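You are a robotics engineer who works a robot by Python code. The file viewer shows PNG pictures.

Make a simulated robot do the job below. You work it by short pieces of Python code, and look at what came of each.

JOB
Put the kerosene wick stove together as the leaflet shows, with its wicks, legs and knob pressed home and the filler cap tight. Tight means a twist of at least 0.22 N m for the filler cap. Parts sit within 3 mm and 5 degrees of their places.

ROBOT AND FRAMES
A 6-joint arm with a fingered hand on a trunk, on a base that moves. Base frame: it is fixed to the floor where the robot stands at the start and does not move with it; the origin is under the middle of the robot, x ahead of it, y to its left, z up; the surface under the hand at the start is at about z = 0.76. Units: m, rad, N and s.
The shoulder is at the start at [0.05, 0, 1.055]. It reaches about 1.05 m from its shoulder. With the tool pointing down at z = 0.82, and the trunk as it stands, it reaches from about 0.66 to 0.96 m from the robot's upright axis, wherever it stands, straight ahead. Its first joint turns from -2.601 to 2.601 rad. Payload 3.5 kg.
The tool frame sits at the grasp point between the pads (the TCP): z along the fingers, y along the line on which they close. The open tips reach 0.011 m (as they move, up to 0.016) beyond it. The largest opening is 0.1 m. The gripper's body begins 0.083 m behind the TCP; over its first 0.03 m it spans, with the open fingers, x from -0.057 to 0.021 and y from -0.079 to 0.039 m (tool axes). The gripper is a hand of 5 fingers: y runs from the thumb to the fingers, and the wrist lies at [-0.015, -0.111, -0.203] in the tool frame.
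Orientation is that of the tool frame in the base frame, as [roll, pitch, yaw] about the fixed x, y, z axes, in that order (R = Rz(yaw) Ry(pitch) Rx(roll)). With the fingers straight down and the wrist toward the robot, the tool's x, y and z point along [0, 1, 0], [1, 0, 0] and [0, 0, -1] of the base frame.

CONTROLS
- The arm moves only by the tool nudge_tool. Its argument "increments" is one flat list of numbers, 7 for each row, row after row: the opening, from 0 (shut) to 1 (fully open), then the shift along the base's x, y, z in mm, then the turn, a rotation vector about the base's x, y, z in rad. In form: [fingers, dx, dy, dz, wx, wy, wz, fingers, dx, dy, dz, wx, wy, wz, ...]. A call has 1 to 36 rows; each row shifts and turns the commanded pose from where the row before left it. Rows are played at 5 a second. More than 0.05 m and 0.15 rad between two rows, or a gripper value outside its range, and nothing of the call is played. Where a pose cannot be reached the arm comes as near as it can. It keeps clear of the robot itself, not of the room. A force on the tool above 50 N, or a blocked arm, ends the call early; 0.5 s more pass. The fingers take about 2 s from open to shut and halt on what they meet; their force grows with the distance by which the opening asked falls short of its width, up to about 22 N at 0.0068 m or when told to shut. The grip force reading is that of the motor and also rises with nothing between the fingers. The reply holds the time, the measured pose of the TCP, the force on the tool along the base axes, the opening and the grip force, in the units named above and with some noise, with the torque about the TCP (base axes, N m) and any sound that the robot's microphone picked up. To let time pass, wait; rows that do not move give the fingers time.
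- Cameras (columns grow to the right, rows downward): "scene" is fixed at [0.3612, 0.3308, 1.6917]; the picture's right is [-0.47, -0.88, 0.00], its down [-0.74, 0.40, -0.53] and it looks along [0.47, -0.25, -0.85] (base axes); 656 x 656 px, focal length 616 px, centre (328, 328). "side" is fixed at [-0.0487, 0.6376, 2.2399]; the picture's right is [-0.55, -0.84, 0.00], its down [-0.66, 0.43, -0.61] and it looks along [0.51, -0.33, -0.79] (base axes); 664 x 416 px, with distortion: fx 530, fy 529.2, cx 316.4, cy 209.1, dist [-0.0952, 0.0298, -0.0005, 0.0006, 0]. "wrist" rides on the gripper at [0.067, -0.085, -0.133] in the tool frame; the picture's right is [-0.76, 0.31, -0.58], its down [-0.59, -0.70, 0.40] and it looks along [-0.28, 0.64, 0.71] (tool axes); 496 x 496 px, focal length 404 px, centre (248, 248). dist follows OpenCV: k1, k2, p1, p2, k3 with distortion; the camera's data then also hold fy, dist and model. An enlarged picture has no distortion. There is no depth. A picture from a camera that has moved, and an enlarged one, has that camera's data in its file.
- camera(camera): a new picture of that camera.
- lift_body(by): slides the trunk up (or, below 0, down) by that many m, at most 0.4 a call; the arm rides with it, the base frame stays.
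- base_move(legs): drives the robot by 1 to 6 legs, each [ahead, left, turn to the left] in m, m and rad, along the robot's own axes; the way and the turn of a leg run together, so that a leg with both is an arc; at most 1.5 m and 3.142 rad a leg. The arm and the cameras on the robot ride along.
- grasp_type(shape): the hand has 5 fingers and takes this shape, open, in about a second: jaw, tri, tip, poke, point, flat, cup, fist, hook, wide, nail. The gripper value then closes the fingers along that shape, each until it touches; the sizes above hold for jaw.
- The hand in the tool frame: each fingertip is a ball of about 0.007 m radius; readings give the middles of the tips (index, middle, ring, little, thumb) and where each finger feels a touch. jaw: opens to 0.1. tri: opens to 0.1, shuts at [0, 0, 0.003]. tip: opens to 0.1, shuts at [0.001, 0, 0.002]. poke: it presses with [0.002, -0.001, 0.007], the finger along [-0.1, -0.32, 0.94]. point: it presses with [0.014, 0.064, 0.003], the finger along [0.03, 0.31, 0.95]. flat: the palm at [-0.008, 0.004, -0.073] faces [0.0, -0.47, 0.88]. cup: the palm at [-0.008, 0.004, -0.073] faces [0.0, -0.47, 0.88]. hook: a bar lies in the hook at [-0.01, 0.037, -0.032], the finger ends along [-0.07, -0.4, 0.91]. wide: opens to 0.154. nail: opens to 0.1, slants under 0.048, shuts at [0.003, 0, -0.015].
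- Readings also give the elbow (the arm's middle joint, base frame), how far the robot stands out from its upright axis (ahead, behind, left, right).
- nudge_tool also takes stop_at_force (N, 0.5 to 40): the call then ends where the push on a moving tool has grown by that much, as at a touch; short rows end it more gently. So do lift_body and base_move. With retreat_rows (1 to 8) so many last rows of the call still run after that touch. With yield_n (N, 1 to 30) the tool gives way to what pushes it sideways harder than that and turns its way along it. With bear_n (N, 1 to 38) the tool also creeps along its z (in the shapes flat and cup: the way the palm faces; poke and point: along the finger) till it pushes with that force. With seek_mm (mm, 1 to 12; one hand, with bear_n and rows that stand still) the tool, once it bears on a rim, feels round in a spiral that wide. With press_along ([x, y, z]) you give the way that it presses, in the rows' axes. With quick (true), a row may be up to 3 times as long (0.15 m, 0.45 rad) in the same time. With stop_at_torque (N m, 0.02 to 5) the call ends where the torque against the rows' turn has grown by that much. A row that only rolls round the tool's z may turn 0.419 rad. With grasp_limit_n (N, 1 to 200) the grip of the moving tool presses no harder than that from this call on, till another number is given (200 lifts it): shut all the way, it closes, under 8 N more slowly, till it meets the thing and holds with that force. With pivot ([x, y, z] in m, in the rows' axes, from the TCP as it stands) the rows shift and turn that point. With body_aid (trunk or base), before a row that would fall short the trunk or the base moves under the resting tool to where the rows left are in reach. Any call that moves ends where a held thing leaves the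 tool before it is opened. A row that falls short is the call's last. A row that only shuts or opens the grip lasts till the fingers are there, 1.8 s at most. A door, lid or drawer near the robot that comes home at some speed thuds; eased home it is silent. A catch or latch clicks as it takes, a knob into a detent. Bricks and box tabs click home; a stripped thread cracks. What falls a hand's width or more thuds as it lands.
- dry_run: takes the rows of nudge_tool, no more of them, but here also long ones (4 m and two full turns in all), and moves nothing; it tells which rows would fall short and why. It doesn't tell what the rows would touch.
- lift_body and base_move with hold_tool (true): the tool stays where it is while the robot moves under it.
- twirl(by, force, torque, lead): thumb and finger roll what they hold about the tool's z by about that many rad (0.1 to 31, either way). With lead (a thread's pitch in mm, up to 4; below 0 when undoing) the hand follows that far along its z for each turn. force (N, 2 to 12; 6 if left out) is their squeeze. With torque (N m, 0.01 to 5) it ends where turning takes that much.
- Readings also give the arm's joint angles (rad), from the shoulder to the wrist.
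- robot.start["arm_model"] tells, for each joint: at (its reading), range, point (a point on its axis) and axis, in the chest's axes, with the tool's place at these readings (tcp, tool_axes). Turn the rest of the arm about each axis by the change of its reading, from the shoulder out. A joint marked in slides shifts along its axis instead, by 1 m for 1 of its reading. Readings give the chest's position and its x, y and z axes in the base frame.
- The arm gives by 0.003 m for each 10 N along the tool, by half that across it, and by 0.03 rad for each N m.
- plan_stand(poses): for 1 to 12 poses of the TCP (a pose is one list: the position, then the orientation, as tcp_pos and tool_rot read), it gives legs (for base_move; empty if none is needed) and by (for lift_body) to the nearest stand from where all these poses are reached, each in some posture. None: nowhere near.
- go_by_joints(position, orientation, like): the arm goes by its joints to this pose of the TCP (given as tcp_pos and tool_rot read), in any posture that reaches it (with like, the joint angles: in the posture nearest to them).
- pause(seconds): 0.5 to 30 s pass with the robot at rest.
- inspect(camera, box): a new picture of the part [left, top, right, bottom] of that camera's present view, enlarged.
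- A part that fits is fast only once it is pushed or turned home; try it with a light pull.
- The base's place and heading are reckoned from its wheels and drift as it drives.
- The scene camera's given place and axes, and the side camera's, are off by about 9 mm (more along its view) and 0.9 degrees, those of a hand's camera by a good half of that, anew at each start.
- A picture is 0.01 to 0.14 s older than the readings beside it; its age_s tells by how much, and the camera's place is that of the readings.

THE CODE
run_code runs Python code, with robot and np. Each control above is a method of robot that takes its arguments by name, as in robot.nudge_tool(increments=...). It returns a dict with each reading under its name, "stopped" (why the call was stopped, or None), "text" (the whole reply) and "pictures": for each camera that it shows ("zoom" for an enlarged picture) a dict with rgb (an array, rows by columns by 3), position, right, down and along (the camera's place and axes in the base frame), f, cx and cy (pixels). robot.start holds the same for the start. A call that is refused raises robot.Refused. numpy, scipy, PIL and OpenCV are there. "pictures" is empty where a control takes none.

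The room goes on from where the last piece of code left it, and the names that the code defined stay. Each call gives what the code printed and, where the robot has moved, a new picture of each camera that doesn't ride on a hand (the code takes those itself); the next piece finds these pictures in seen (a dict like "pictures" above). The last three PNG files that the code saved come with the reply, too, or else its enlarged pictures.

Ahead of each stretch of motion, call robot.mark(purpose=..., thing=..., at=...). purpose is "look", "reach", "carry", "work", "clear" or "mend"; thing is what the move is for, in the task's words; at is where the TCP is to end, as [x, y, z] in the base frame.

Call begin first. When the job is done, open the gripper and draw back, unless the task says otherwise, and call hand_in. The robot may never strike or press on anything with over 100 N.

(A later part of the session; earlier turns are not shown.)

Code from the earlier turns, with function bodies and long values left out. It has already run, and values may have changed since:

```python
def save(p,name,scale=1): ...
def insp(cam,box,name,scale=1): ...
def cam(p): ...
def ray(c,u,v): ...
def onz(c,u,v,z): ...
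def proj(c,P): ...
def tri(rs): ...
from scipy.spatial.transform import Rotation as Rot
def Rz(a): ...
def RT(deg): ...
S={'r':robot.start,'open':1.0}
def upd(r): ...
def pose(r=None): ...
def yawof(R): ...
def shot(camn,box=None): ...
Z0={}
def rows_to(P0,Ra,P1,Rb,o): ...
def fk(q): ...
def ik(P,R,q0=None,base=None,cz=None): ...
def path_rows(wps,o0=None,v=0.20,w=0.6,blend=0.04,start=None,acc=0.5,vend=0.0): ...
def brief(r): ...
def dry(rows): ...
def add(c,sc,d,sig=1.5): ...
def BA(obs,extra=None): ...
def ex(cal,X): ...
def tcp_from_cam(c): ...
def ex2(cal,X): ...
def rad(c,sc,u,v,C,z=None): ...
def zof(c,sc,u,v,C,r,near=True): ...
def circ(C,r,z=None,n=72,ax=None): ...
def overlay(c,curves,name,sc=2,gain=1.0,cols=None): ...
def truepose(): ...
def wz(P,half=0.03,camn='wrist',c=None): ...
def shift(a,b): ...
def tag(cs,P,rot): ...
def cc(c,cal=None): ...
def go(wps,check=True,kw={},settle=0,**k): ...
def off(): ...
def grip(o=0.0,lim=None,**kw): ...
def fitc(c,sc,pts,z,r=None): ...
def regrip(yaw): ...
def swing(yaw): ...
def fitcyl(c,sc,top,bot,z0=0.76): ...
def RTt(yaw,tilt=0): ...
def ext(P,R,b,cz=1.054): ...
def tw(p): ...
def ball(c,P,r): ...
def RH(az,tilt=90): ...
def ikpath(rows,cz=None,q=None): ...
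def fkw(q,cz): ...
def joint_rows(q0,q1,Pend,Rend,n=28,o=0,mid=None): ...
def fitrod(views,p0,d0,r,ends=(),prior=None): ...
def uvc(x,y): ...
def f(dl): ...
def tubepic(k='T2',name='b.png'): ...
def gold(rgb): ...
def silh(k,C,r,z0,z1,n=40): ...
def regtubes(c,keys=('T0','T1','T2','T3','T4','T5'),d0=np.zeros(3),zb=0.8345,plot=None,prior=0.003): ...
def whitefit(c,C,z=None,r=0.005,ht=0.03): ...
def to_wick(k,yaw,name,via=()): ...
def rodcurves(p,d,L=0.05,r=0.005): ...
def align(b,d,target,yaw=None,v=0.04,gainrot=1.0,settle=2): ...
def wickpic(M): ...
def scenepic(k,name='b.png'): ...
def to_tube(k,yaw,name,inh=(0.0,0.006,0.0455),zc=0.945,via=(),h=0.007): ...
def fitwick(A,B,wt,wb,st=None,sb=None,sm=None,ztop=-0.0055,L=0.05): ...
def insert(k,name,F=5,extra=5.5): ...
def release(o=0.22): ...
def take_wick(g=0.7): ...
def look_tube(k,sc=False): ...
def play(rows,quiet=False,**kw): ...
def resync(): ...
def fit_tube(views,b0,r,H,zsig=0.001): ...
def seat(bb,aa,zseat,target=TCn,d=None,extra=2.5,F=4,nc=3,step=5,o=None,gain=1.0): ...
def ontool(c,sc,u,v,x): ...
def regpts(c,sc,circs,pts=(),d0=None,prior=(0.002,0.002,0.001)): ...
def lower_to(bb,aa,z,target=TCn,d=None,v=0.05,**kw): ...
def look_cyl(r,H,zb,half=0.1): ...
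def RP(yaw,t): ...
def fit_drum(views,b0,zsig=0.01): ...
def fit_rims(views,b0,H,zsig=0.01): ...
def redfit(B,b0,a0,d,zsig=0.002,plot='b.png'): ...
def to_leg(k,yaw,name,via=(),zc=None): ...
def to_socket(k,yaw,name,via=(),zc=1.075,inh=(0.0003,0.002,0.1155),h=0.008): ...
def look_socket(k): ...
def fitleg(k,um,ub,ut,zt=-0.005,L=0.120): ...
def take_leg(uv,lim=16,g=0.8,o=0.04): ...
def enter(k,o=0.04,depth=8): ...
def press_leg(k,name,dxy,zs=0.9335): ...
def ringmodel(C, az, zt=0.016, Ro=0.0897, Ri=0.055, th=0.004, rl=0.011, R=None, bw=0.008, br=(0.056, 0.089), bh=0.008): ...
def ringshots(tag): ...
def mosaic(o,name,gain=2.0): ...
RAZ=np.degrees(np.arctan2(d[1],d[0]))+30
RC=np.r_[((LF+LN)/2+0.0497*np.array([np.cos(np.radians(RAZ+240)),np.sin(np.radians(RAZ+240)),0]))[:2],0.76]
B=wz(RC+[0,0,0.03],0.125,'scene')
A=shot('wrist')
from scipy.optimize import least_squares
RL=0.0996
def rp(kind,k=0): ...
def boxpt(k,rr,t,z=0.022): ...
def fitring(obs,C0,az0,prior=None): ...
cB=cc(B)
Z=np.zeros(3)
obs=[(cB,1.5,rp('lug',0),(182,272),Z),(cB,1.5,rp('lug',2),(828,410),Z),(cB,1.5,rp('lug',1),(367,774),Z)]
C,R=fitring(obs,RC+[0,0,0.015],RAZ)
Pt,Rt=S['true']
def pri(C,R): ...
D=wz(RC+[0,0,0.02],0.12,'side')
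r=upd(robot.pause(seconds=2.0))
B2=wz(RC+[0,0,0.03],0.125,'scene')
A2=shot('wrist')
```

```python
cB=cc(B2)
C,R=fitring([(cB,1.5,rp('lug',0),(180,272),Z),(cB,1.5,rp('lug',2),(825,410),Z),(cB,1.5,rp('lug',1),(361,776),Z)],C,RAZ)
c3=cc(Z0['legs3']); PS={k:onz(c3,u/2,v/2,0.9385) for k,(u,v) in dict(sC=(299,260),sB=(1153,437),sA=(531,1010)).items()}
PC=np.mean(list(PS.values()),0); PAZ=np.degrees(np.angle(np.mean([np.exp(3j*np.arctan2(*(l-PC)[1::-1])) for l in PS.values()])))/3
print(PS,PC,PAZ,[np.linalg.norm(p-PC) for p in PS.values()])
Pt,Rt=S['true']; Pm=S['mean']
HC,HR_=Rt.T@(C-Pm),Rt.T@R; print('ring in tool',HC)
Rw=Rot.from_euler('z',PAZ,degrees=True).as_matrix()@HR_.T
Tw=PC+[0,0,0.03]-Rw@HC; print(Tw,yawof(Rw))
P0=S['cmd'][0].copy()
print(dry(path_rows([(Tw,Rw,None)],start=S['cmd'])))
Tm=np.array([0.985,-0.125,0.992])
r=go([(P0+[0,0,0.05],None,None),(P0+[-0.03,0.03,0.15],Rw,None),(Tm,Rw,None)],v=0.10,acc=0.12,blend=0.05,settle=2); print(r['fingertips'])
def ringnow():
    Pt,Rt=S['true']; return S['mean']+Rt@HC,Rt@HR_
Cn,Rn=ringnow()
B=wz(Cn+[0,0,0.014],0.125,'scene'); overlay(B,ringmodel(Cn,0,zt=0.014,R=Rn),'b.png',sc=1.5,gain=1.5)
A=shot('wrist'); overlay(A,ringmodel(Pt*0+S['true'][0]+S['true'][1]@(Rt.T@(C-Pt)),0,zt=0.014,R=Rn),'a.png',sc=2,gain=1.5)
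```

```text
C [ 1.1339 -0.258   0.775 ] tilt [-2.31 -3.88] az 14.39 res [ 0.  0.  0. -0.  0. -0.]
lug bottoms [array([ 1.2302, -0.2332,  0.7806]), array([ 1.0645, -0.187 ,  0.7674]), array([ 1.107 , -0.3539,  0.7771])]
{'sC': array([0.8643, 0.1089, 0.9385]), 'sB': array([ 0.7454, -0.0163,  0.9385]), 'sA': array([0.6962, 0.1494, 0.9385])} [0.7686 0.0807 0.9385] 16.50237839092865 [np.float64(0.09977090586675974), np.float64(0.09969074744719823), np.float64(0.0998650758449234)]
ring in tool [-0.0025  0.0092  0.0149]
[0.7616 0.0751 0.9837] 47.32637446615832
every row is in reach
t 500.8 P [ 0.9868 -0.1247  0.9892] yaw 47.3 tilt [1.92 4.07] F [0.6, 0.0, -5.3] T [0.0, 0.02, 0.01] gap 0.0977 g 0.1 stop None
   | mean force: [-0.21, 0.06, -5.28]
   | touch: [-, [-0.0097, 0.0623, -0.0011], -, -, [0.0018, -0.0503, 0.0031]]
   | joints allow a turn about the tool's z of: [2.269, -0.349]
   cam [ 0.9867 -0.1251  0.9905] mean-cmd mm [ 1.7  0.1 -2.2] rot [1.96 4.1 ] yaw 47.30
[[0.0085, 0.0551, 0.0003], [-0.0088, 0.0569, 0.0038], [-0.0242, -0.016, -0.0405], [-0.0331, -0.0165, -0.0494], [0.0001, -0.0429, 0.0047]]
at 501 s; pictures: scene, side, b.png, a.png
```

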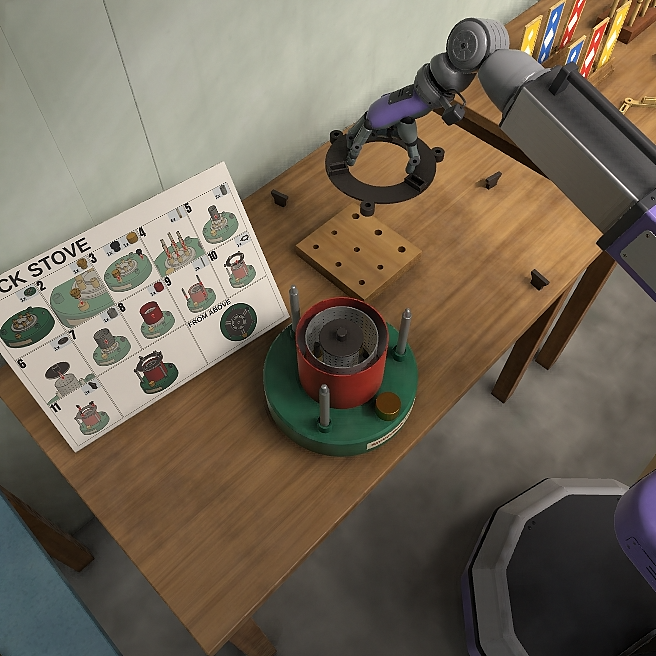

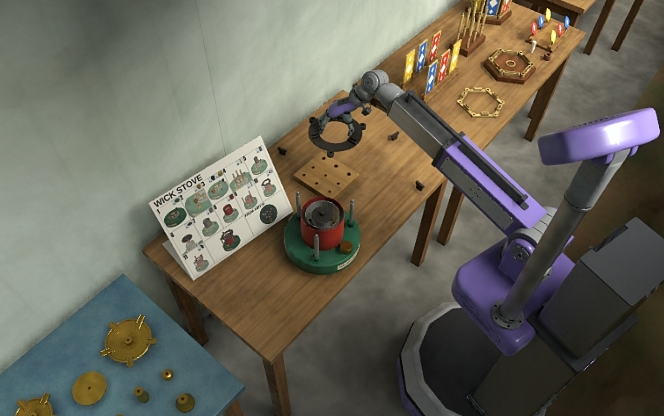

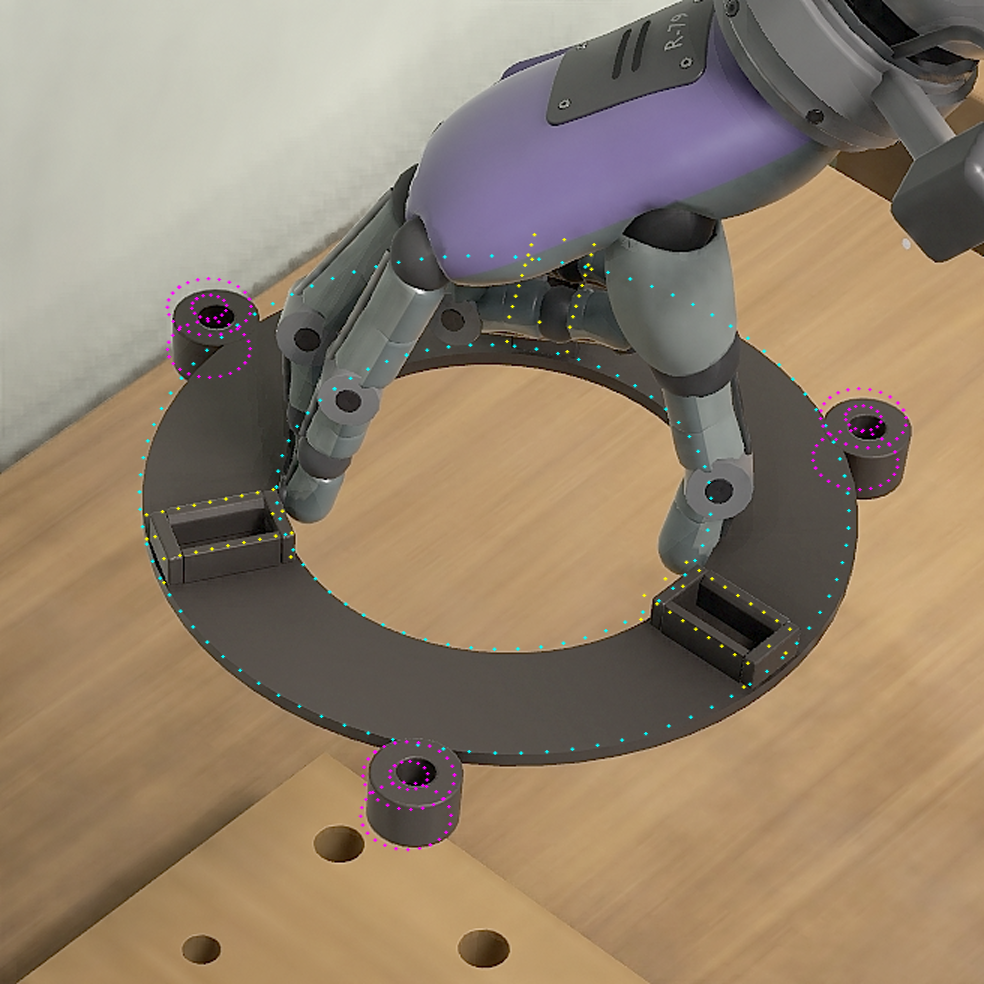

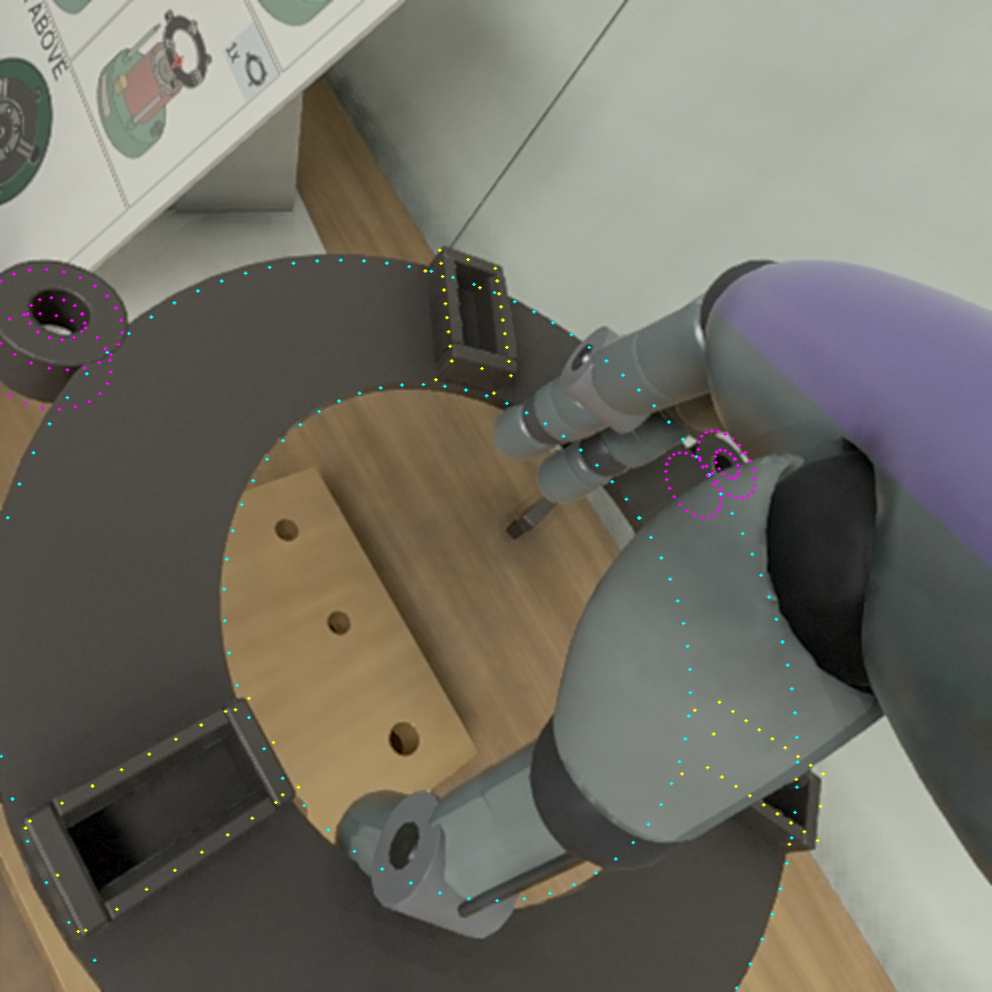

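```python
cB=cc(B)
C,R=fitring([(cB,1.5,rp('lug',0),(215,316),Z),(cB,1.5,rp('lug',2),(867,427),Z),(cB,1.5,rp('lug',1),(415,772),Z)],Cn,PAZ)
Pt,Rt=S['true']; Pm=S['mean']
HC1,HR1=Rt.T@(C-Pm),Rt.T@R; print('ring in tool',HC1,HC)
HC=(HC+HC1)/2; HR_=HR1
Rw=Rot.from_euler('z',PAZ,degrees=True).as_matrix()@HR_.T
Tw=PC+[0,0,0.014+0.009]-Rw@HC; print(Tw,yawof(Rw))
off=S['cmd'][0]-Pm; off[:2]*=0.3
r=go([(Tw+off+[0,0,0.012],Rw,None),(Tw+off,Rw,None)],v=0.10,acc=0.12,blend=0.02,settle=2); print(r['fingertips'])
def look_ring():
    Cn,Rn=ringnow(); pins=[np.vstack([circ(PS[k],.007,n=16) for k in PS]+[circ(PS[k],.002,z=0.9525,n=8) for k in PS])]
    B=wz(Cn+[0,0,0.005],0.125,'scene'); overlay(B,ringmodel(Cn,0,zt=0.014,R=Rn)[1:2]+pins,'b.png',sc=2,gain=1.5)
    A=shot('wrist',[0,110,140,250]); overlay(A,pins,'a.png',sc=2,gain=1.7)
    D=wz(Cn+[0,0,0.0],0.11,'side'); overlay(D,[],'c.png',sc=2,gain=1.5)
    return A,B,D
A,B,D=look_ring()
```

```text
C [ 0.9909 -0.119   0.9752] tilt [0.91 0.94] az 16.46 res [ 0.  0.  0. -0.  0. -0.]
lug bottoms [array([ 1.0864, -0.0908,  0.9741]), array([ 0.9187, -0.0504,  0.9775]), array([ 0.9675, -0.2158,  0.974 ])]
ring in tool [-0.0001  0.0075  0.0145] [-0.0025  0.0092  0.0149]
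[0.7628 0.0752 0.9764] 47.30949154112232
t 505.3 P [0.762  0.0769 0.9757] yaw 47.1 tilt [1.03 3.26] F [0.4, 0.6, -5.7] T [-0.04, 0.02, 0.0] gap 0.098 g 0.0 stop None
   | mean force: [-0.21, -0.08, -5.57]
   | touch: [-, [-0.0094, 0.0646, 0.0001], -, -, [0.0013, -0.0495, 0.0029]]
   | joints allow a turn about the tool's z of: [1.92, -0.873]
   cam [0.7626 0.0763 0.9749] mean-cmd mm [ 0.   1.4 -3.3] rot [1.06 3.27] yaw 47.09
[[0.0085, 0.0551, 0.0003], [-0.0088, 0.0569, 0.0038], [-0.0242, -0.016, -0.0405], [-0.0331, -0.0165, -0.0494], [0.0004, -0.0405, 0.0054]]
at 505 s; pictures: scene, side, b.png, a.png, c.png
```

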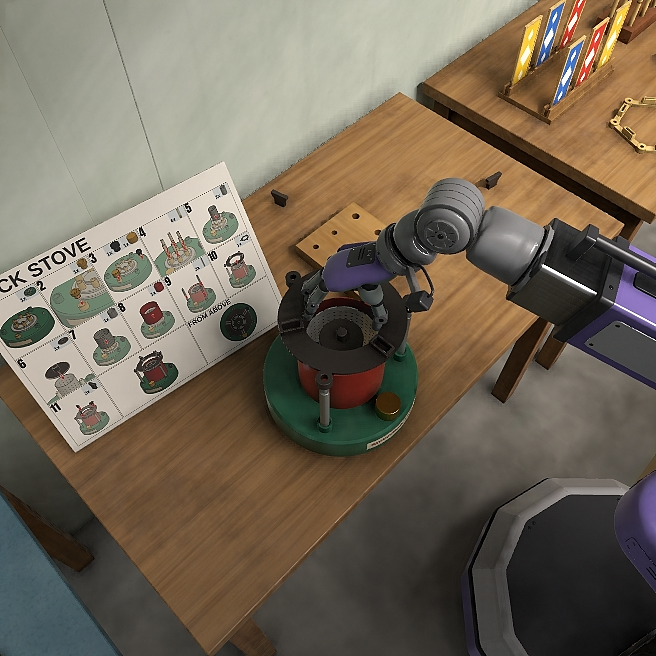

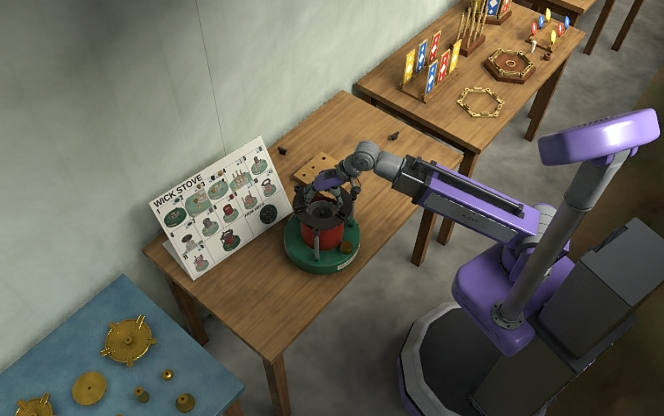

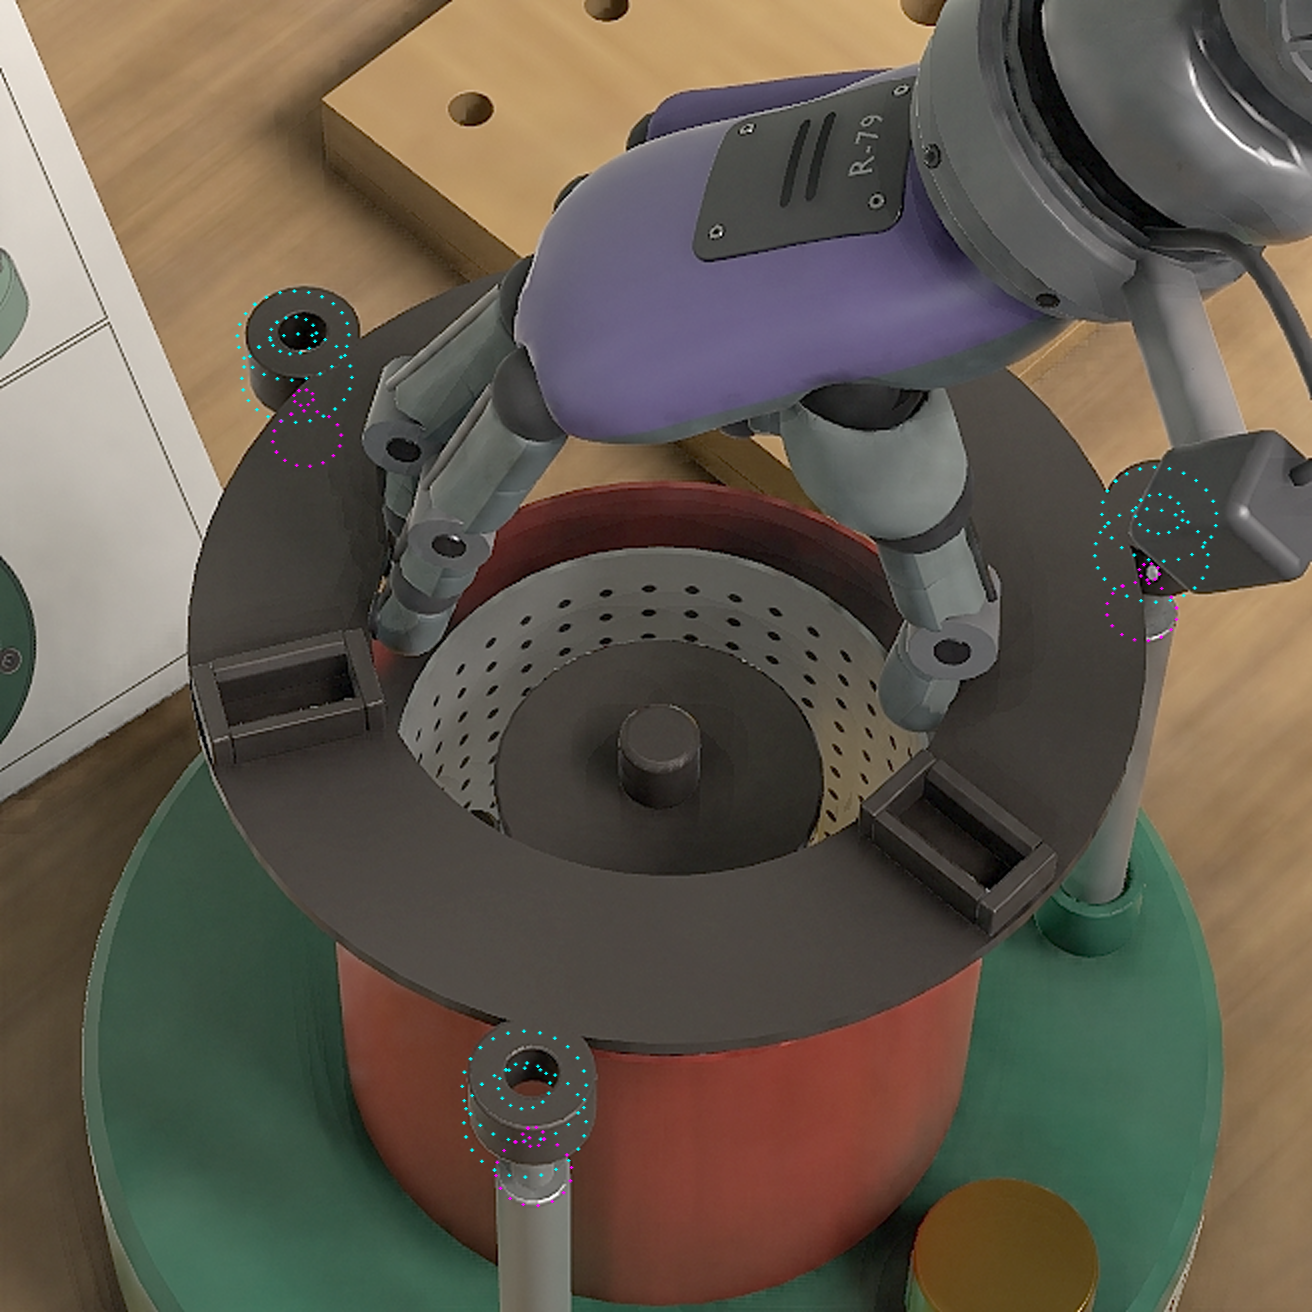

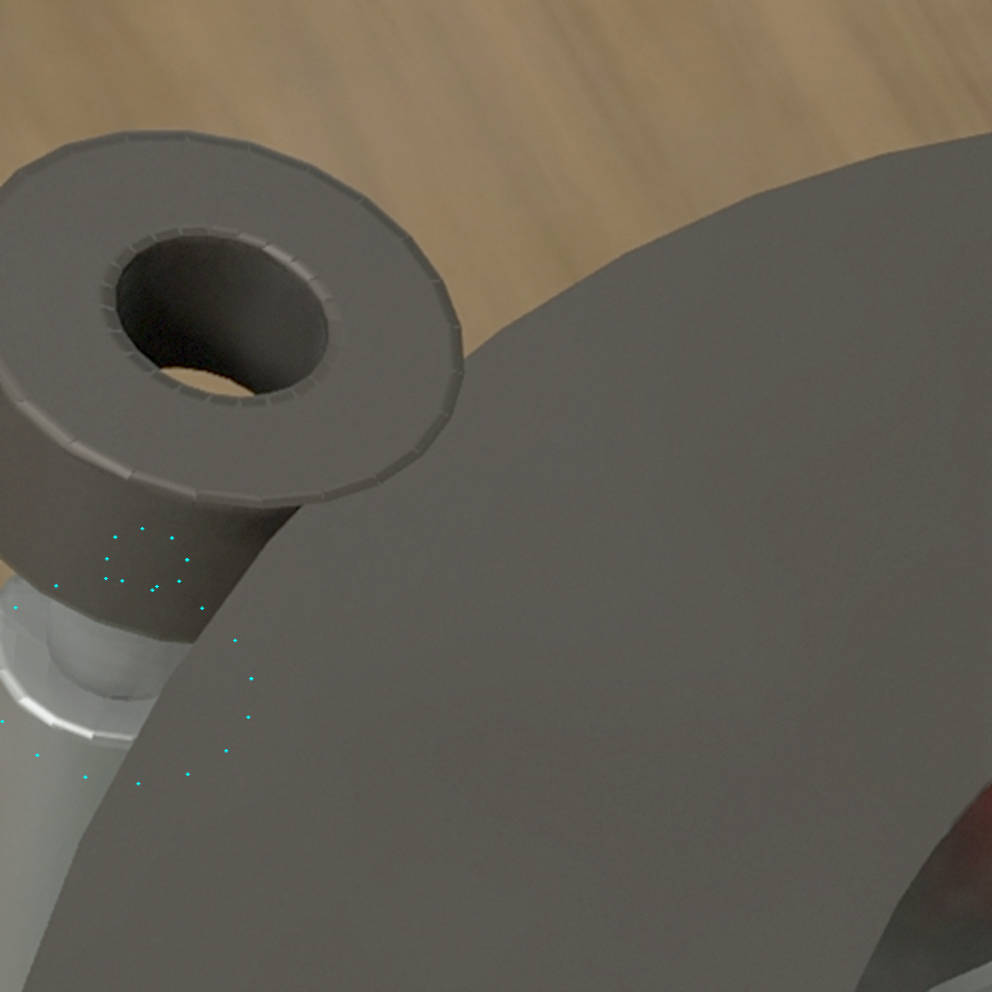

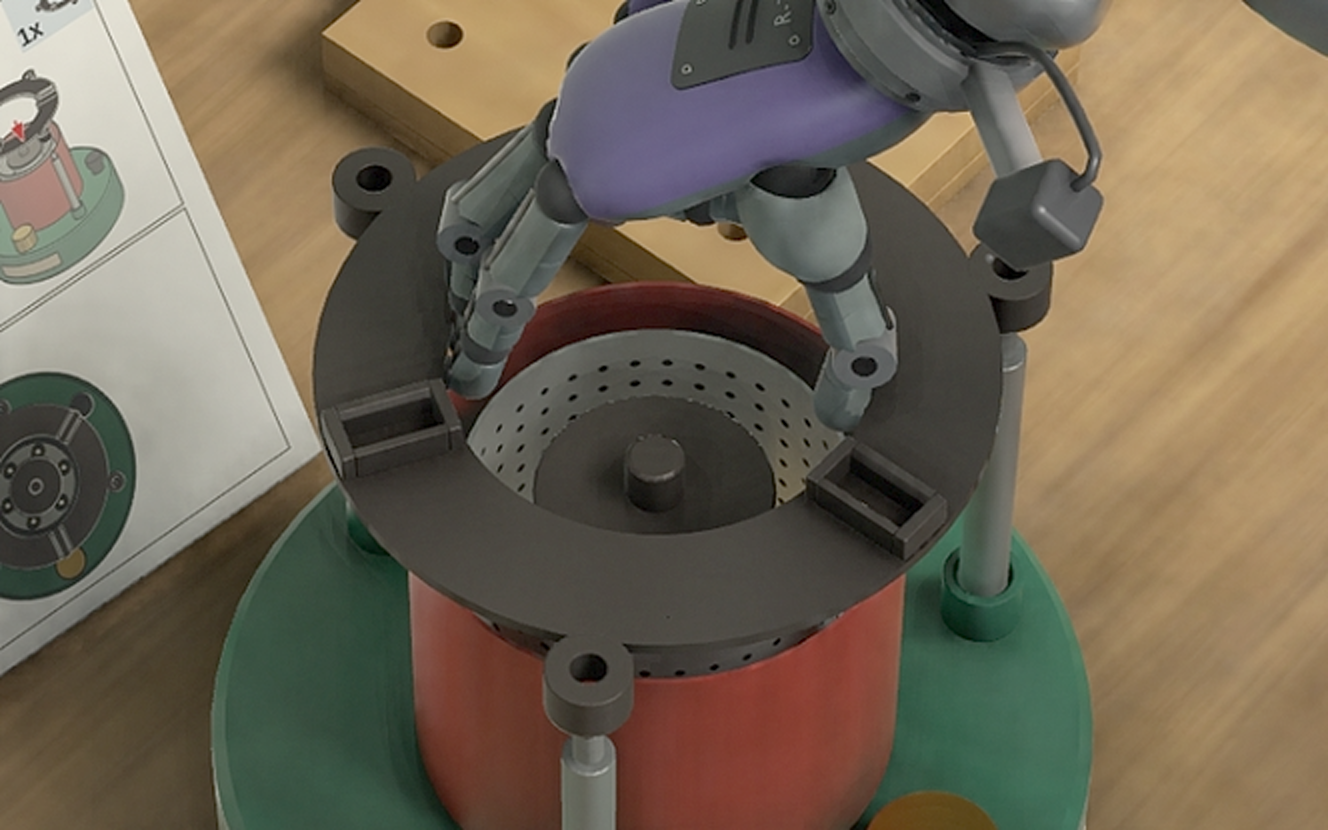

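```python
def regd(cam,sc,pts):
    def res(d):
        o=[]
        for P,uv in pts:
            dist=(P-cam['position'])@cam['along']; o+=list((proj(cam,P+d)-np.array(uv)/sc)*dist/cam['f']*1000)
        return o+[d[2]*1000*0.5]
    s=least_squares(res,np.zeros(3),x_scale=0.001); print('reg',s.x*1000,np.round(s.fun,2)); return s.x
cA,cB,cD=cc(A),cc(B),cc(D)
dA=regd(cA,2,[(PS['sA'],(110,640))]); dD=regd(cD,2,[(PS['sA'],(589,757)),(PS['sB'],(1007,356))])
obs=[(cB,2,rp('lug',0),(302,331),Z),(cB,2,rp('lug',1),(532,1070),Z),(cA,2,rp('lug',1),(222,315),dA),
     (cD,2,rp('lug',0),(375,177),dD),(cD,2,rp('lug',1),(588,668),dD),(cD,2,rp('lug',2),(1008,265),dD)]
Cn,Rn=ringnow(); print(Cn)
C,R=fitring(obs,Cn,PAZ,prior=lambda C,R:[(C[2]-Cn[2])*1000*0.3]+list(np.degrees(Rot.from_matrix(R@Rn.T).as_rotvec()[:2])*0.3))
for k,n in ((0,'sC'),(1,'sA'),(2,'sB')): print(n,((C+R@(rp('lug',k)-[0,0,.014])-PS[n])*1000).round(1))
overlay(B,ringmodel(C,0,zt=0.014,R=R),'b.png',sc=2,gain=1.5)
overlay(A,[x+dA for x in ringmodel(C,0,zt=0.014,R=R)]+[np.vstack([circ(PS['sA']+dA,.007,n=32),circ(PS['sA']+dA,.004,n=24)])],'a.png',sc=2,gain=1.7)
overlay(D,[x+dD for x in ringmodel(C,0,zt=0.014,R=R)]+[np.vstack([circ(PS[k]+dD,.007,n=16) for k in PS])],'c.png',sc=2,gain=1.5)
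```

```text
reg [-0.2955  2.7359  0.    ] [-0.  0.  0.]
reg [1.4448 0.6118 0.2658] [ 0.78  0.   -0.78  0.04  0.13]
[0.7681 0.0821 0.9603]
C [0.7705 0.0798 0.9603] tilt [-0.52  0.42] az 16.45 res [-0.79 -0.78 -0.23 -0.16  0.46 -0.24  0.43  0.76  0.57  0.46  0.45  0.06 -0.03 -0.16  0.09]
lug bottoms [array([0.866 , 0.108 , 0.9593]), array([0.6983, 0.1484, 0.9602]), array([ 0.7472, -0.0171,  0.9613])]
sC [ 1.7 -1.  20.8]
sA [ 2.1 -1.  21.7]
sB [ 1.7 -0.8 22.8]
at 505 s; pictures: b.png, a.png, c.png
```

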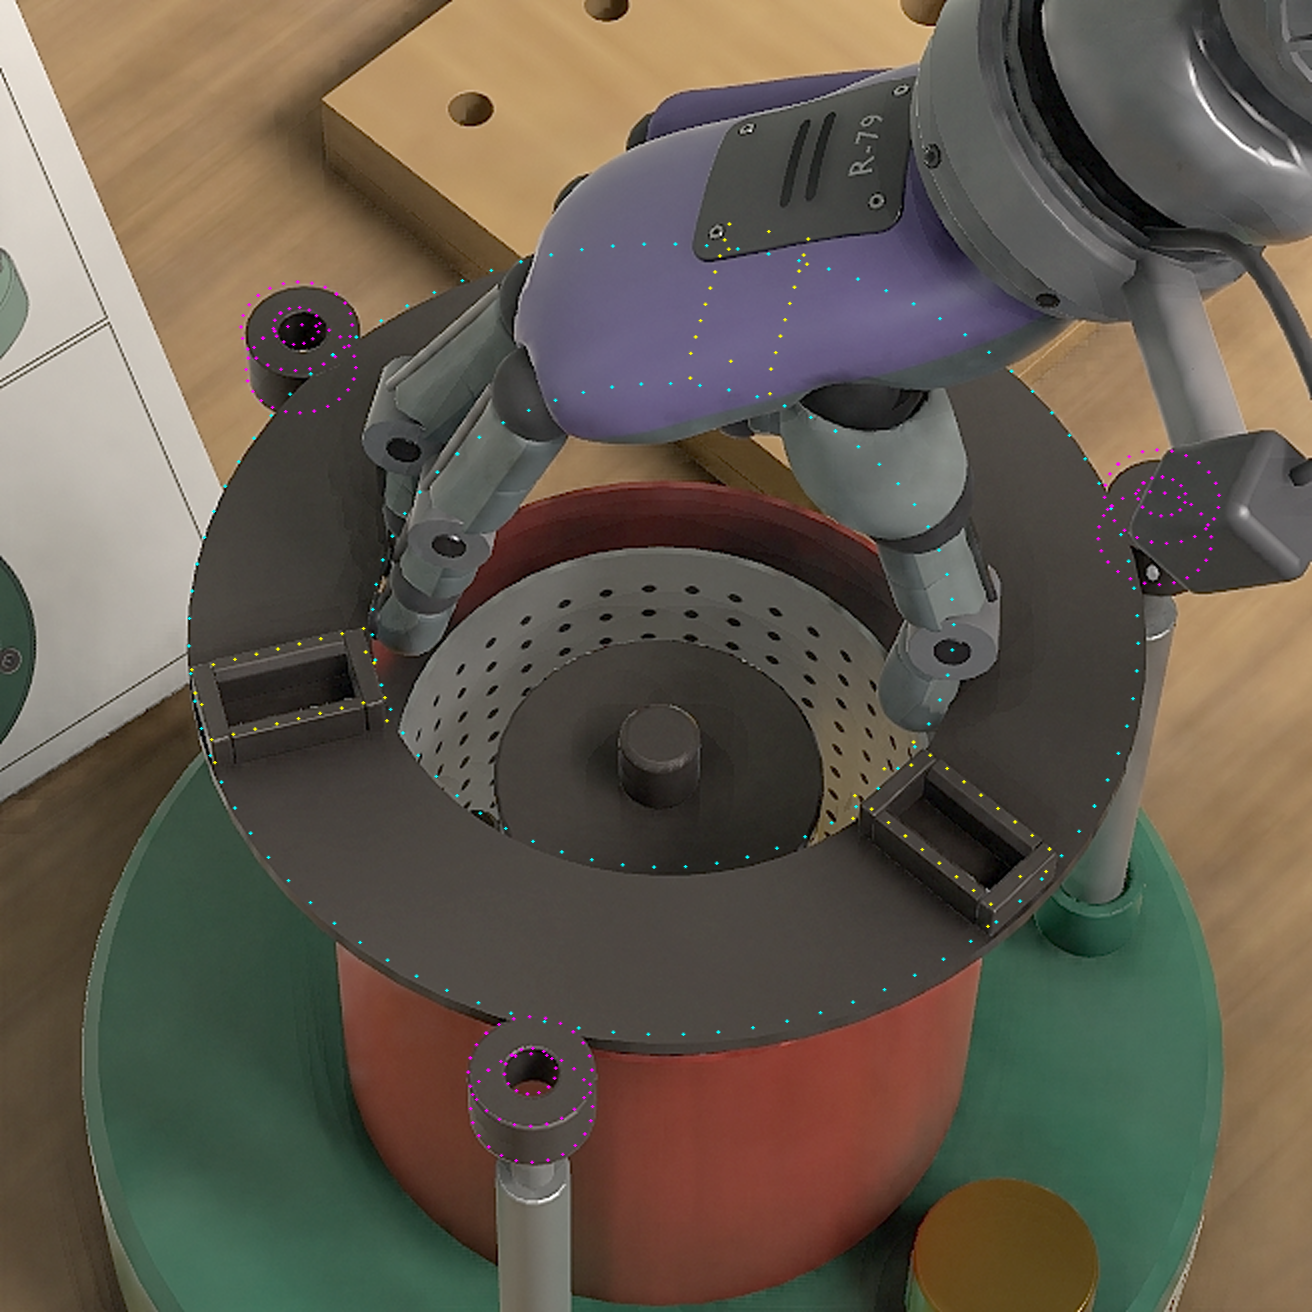

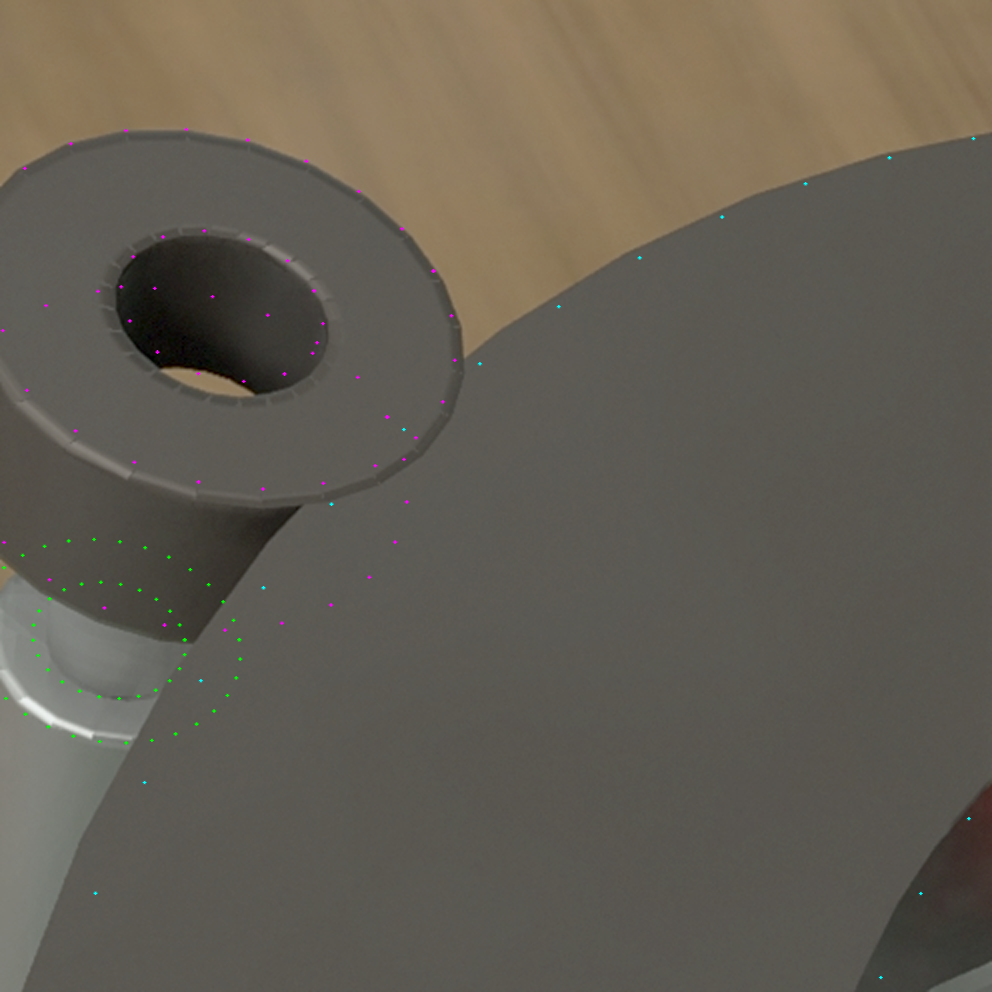

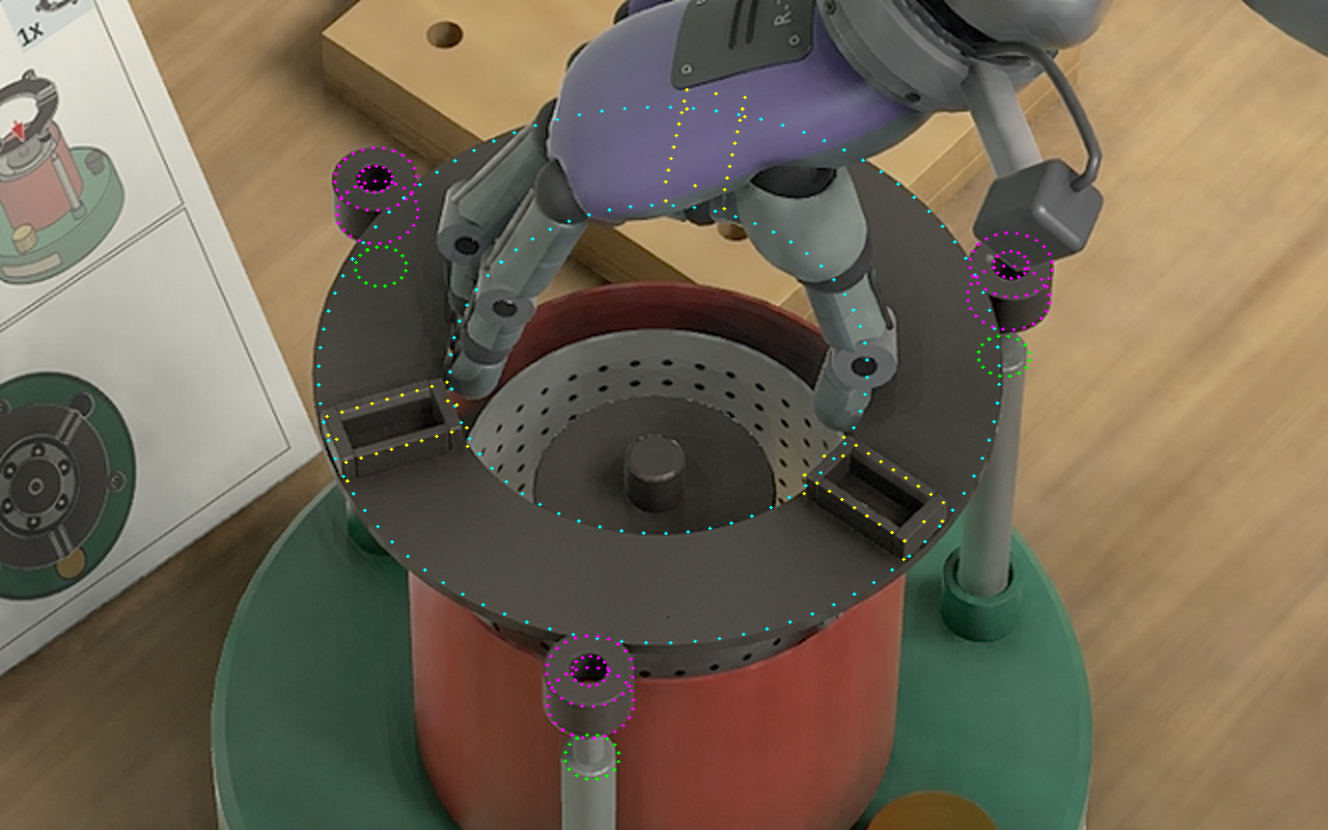

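```python
dA=regd(cA,2,[(PS['sA'],(116,639))]); dD=regd(cD,2,[(PS['sA'],(589,757)),(PS['sB'],(1002,355))])
obs=[(cB,2,rp('lug',0),(302,331),Z),(cB,2,rp('lug',1),(532,1070),Z),(cB,2,rp('lug',2),(1160,506),Z),(cA,2,rp('lug',1),(222,315),dA),
     (cD,2,rp('lug',0),(375,177),dD),(cD,2,rp('lug',1),(588,668),dD),(cD,2,rp('lug',2),(1008,266),dD)]
C,R=fitring(obs,Cn,PAZ,prior=lambda C,R:[(C[2]-Cn[2])*1000*0.1]+list(np.degrees(Rot.from_matrix(R@Rn.T).as_rotvec()[:2])*0.1))
for k,n in ((0,'sC'),(1,'sA'),(2,'sB')): print(n,((C+R@(rp('lug',k)-[0,0,.014])-PS[n])*1000).round(1))
overlay(B,ringmodel(C,0,zt=0.014,R=R),'b.png',sc=2,gain=1.5)
overlay(A,[x+dA for x in ringmodel(C,0,zt=0.014,R=R)]+[np.vstack([circ(PS['sA']+dA,.007,n=32),circ(PS['sA']+dA,.004,n=24)])],'a.png',sc=2,gain=1.7)
Af=shot('wrist'); overlay(Af,[x+dA for x in ringmodel(C,0,zt=0.014,R=R)]+[np.vstack([circ(PC+dA,.008,z=0.939,n=24),circ(PC+dA,.0676,z=0.9287,n=72)])],'c.png',sc=2,gain=1.5)
```

```text
reg [ 0.0301  2.8035 -0.    ] [-0. -0. -0.]
reg [2.0723 0.9993 0.0899] [ 0.11 -0.16 -0.11  0.17  0.04]
C [0.7701 0.0797 0.96  ] tilt [0.04 0.29] az 16.42 res [-0.4  -0.7   0.08 -0.01  0.25 -0.74  0.42 -0.3   0.19  0.68  0.24  0.4   0.12  0.73 -0.04  0.    0.02]
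lug bottoms [array([0.8656, 0.1079, 0.9595]), array([0.6979, 0.1484, 0.9604]), array([ 0.7467, -0.0171,  0.96  ])]
sC [ 1.3 -1.1 21. ]
sA [ 1.8 -1.  21.9]
sB [ 1.3 -0.8 21.5]
at 505 s; pictures: b.png, a.png, c.png
```

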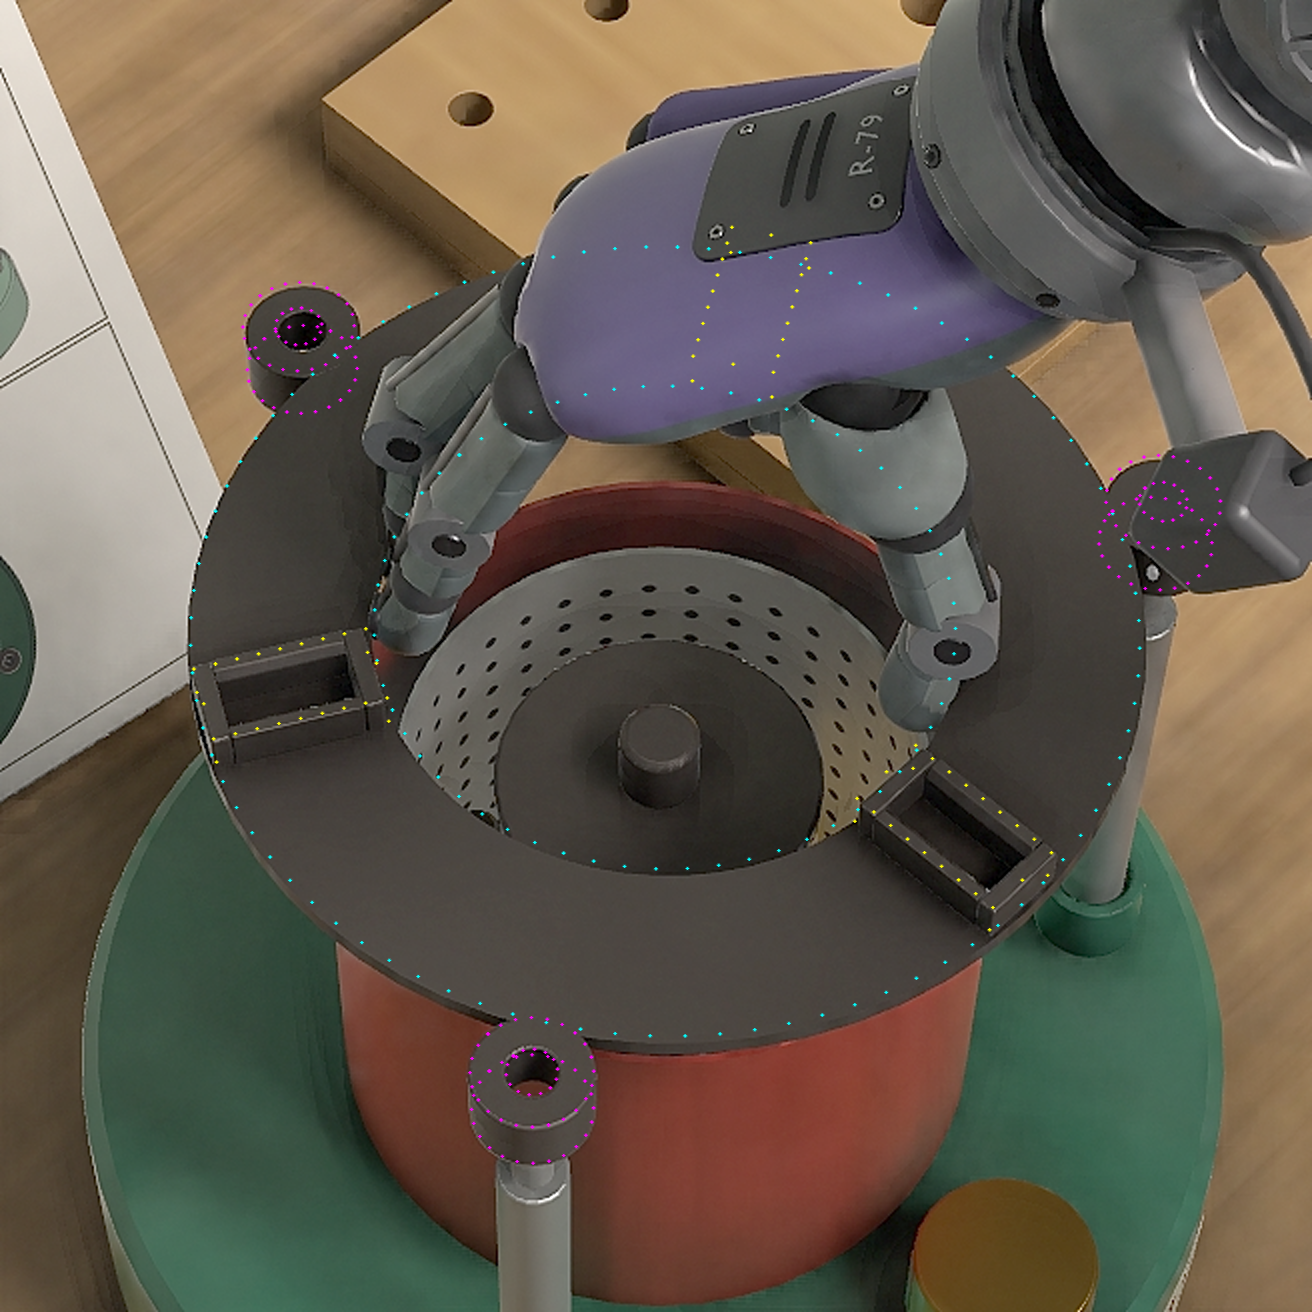

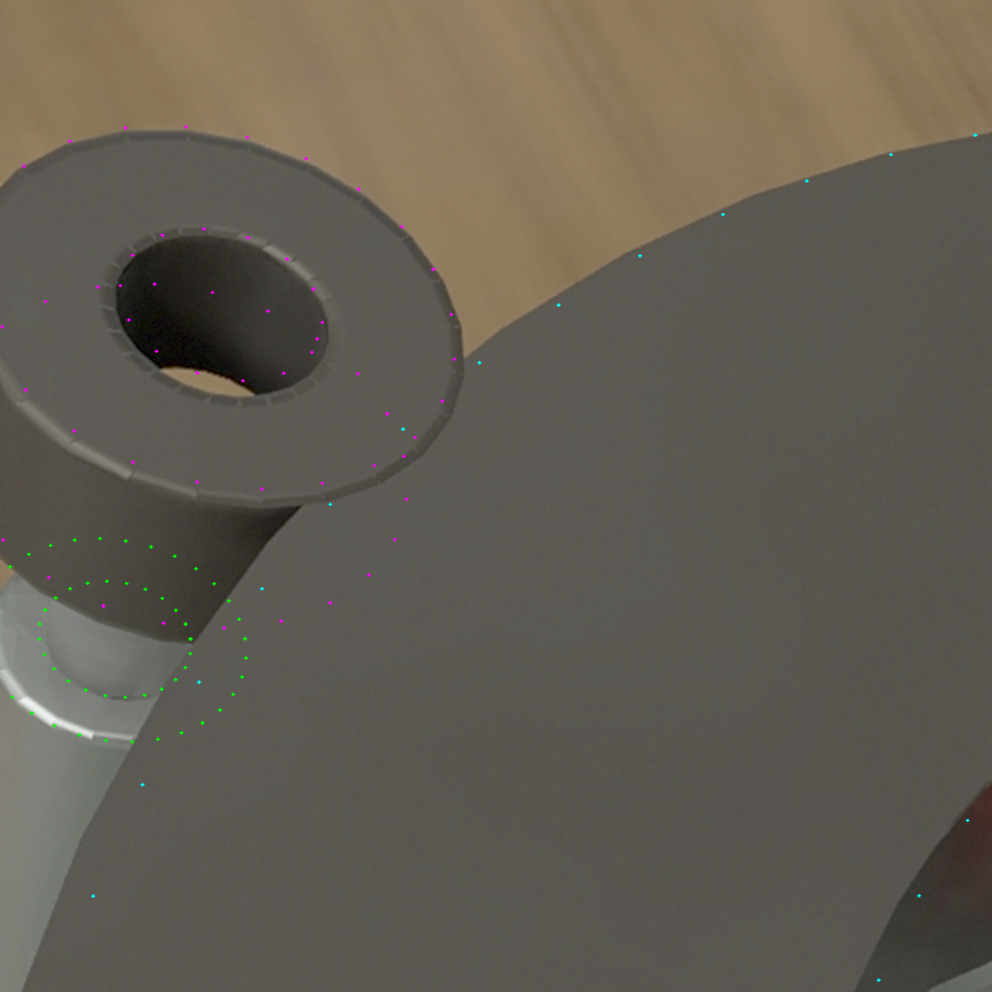

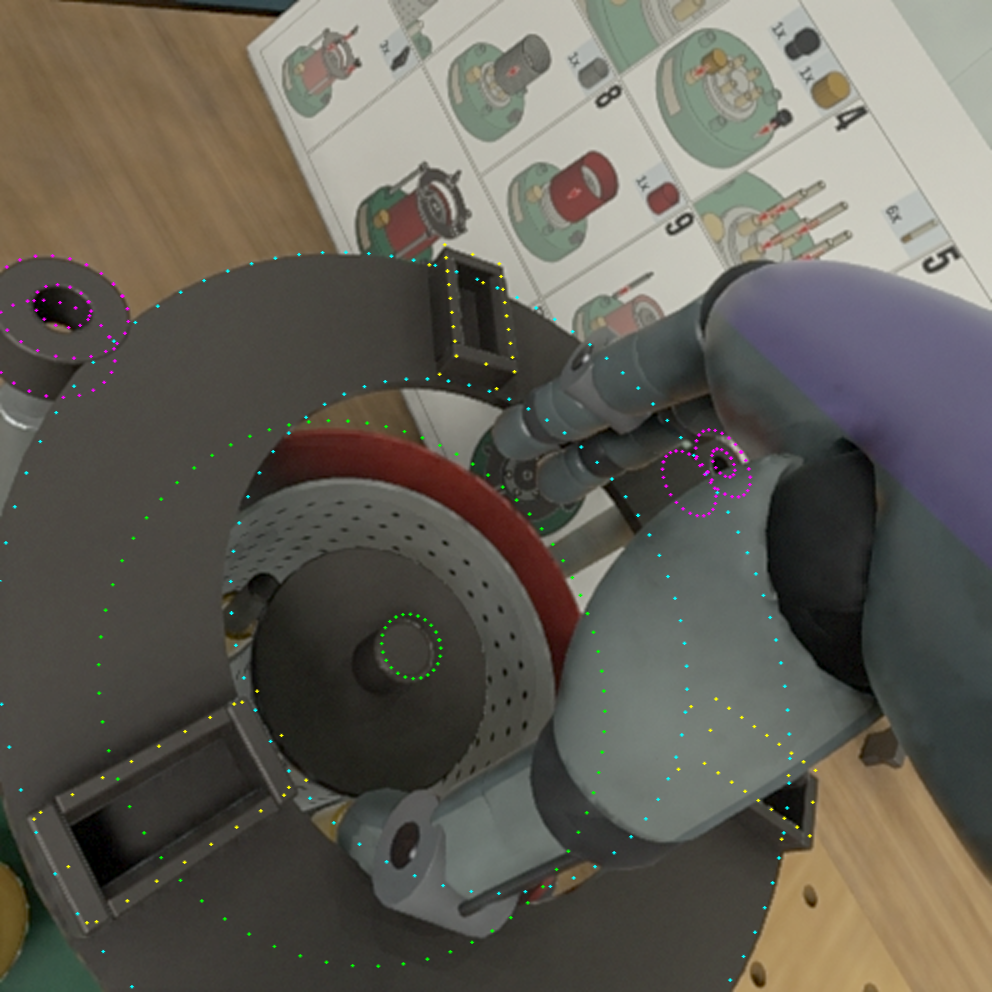

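```python
z0=S['mean'][2]; P0=S['cmd'][0].copy()
rows=[[1,-1.2,0.9,-1.5,0,0,0],[1,0,0,-2.5,0,0,0]]+[[1,0,0,-2,0,0,0]]*10
r=play(rows,stop_at_force=3.5); print('went down',(z0-S['mean'][2])*1000)
A,B,D=look_ring()
```

```text
t 508.1 P [0.7618 0.0762 0.9536] yaw 47.2 tilt [1.11 3.19] F [0.1, 0.1, 1.5] T [0.03, -0.07, 0.08] gap 0.098 g 0.0 stop None
   | touch: [-, [-0.0097, 0.0643, -0.0003], -, -, [0.0004, -0.0492, 0.0024]]
   | joints allow a turn about the tool's z of: [1.92, -0.873]
   cam [0.7611 0.0751 0.9547] mean-cmd mm [ 0.4 -0.4 -0.4] rot [1.13 3.15] yaw 47.14
went down 21.13905309109676
at 508 s; pictures: scene, side, b.png, a.png, c.png
```

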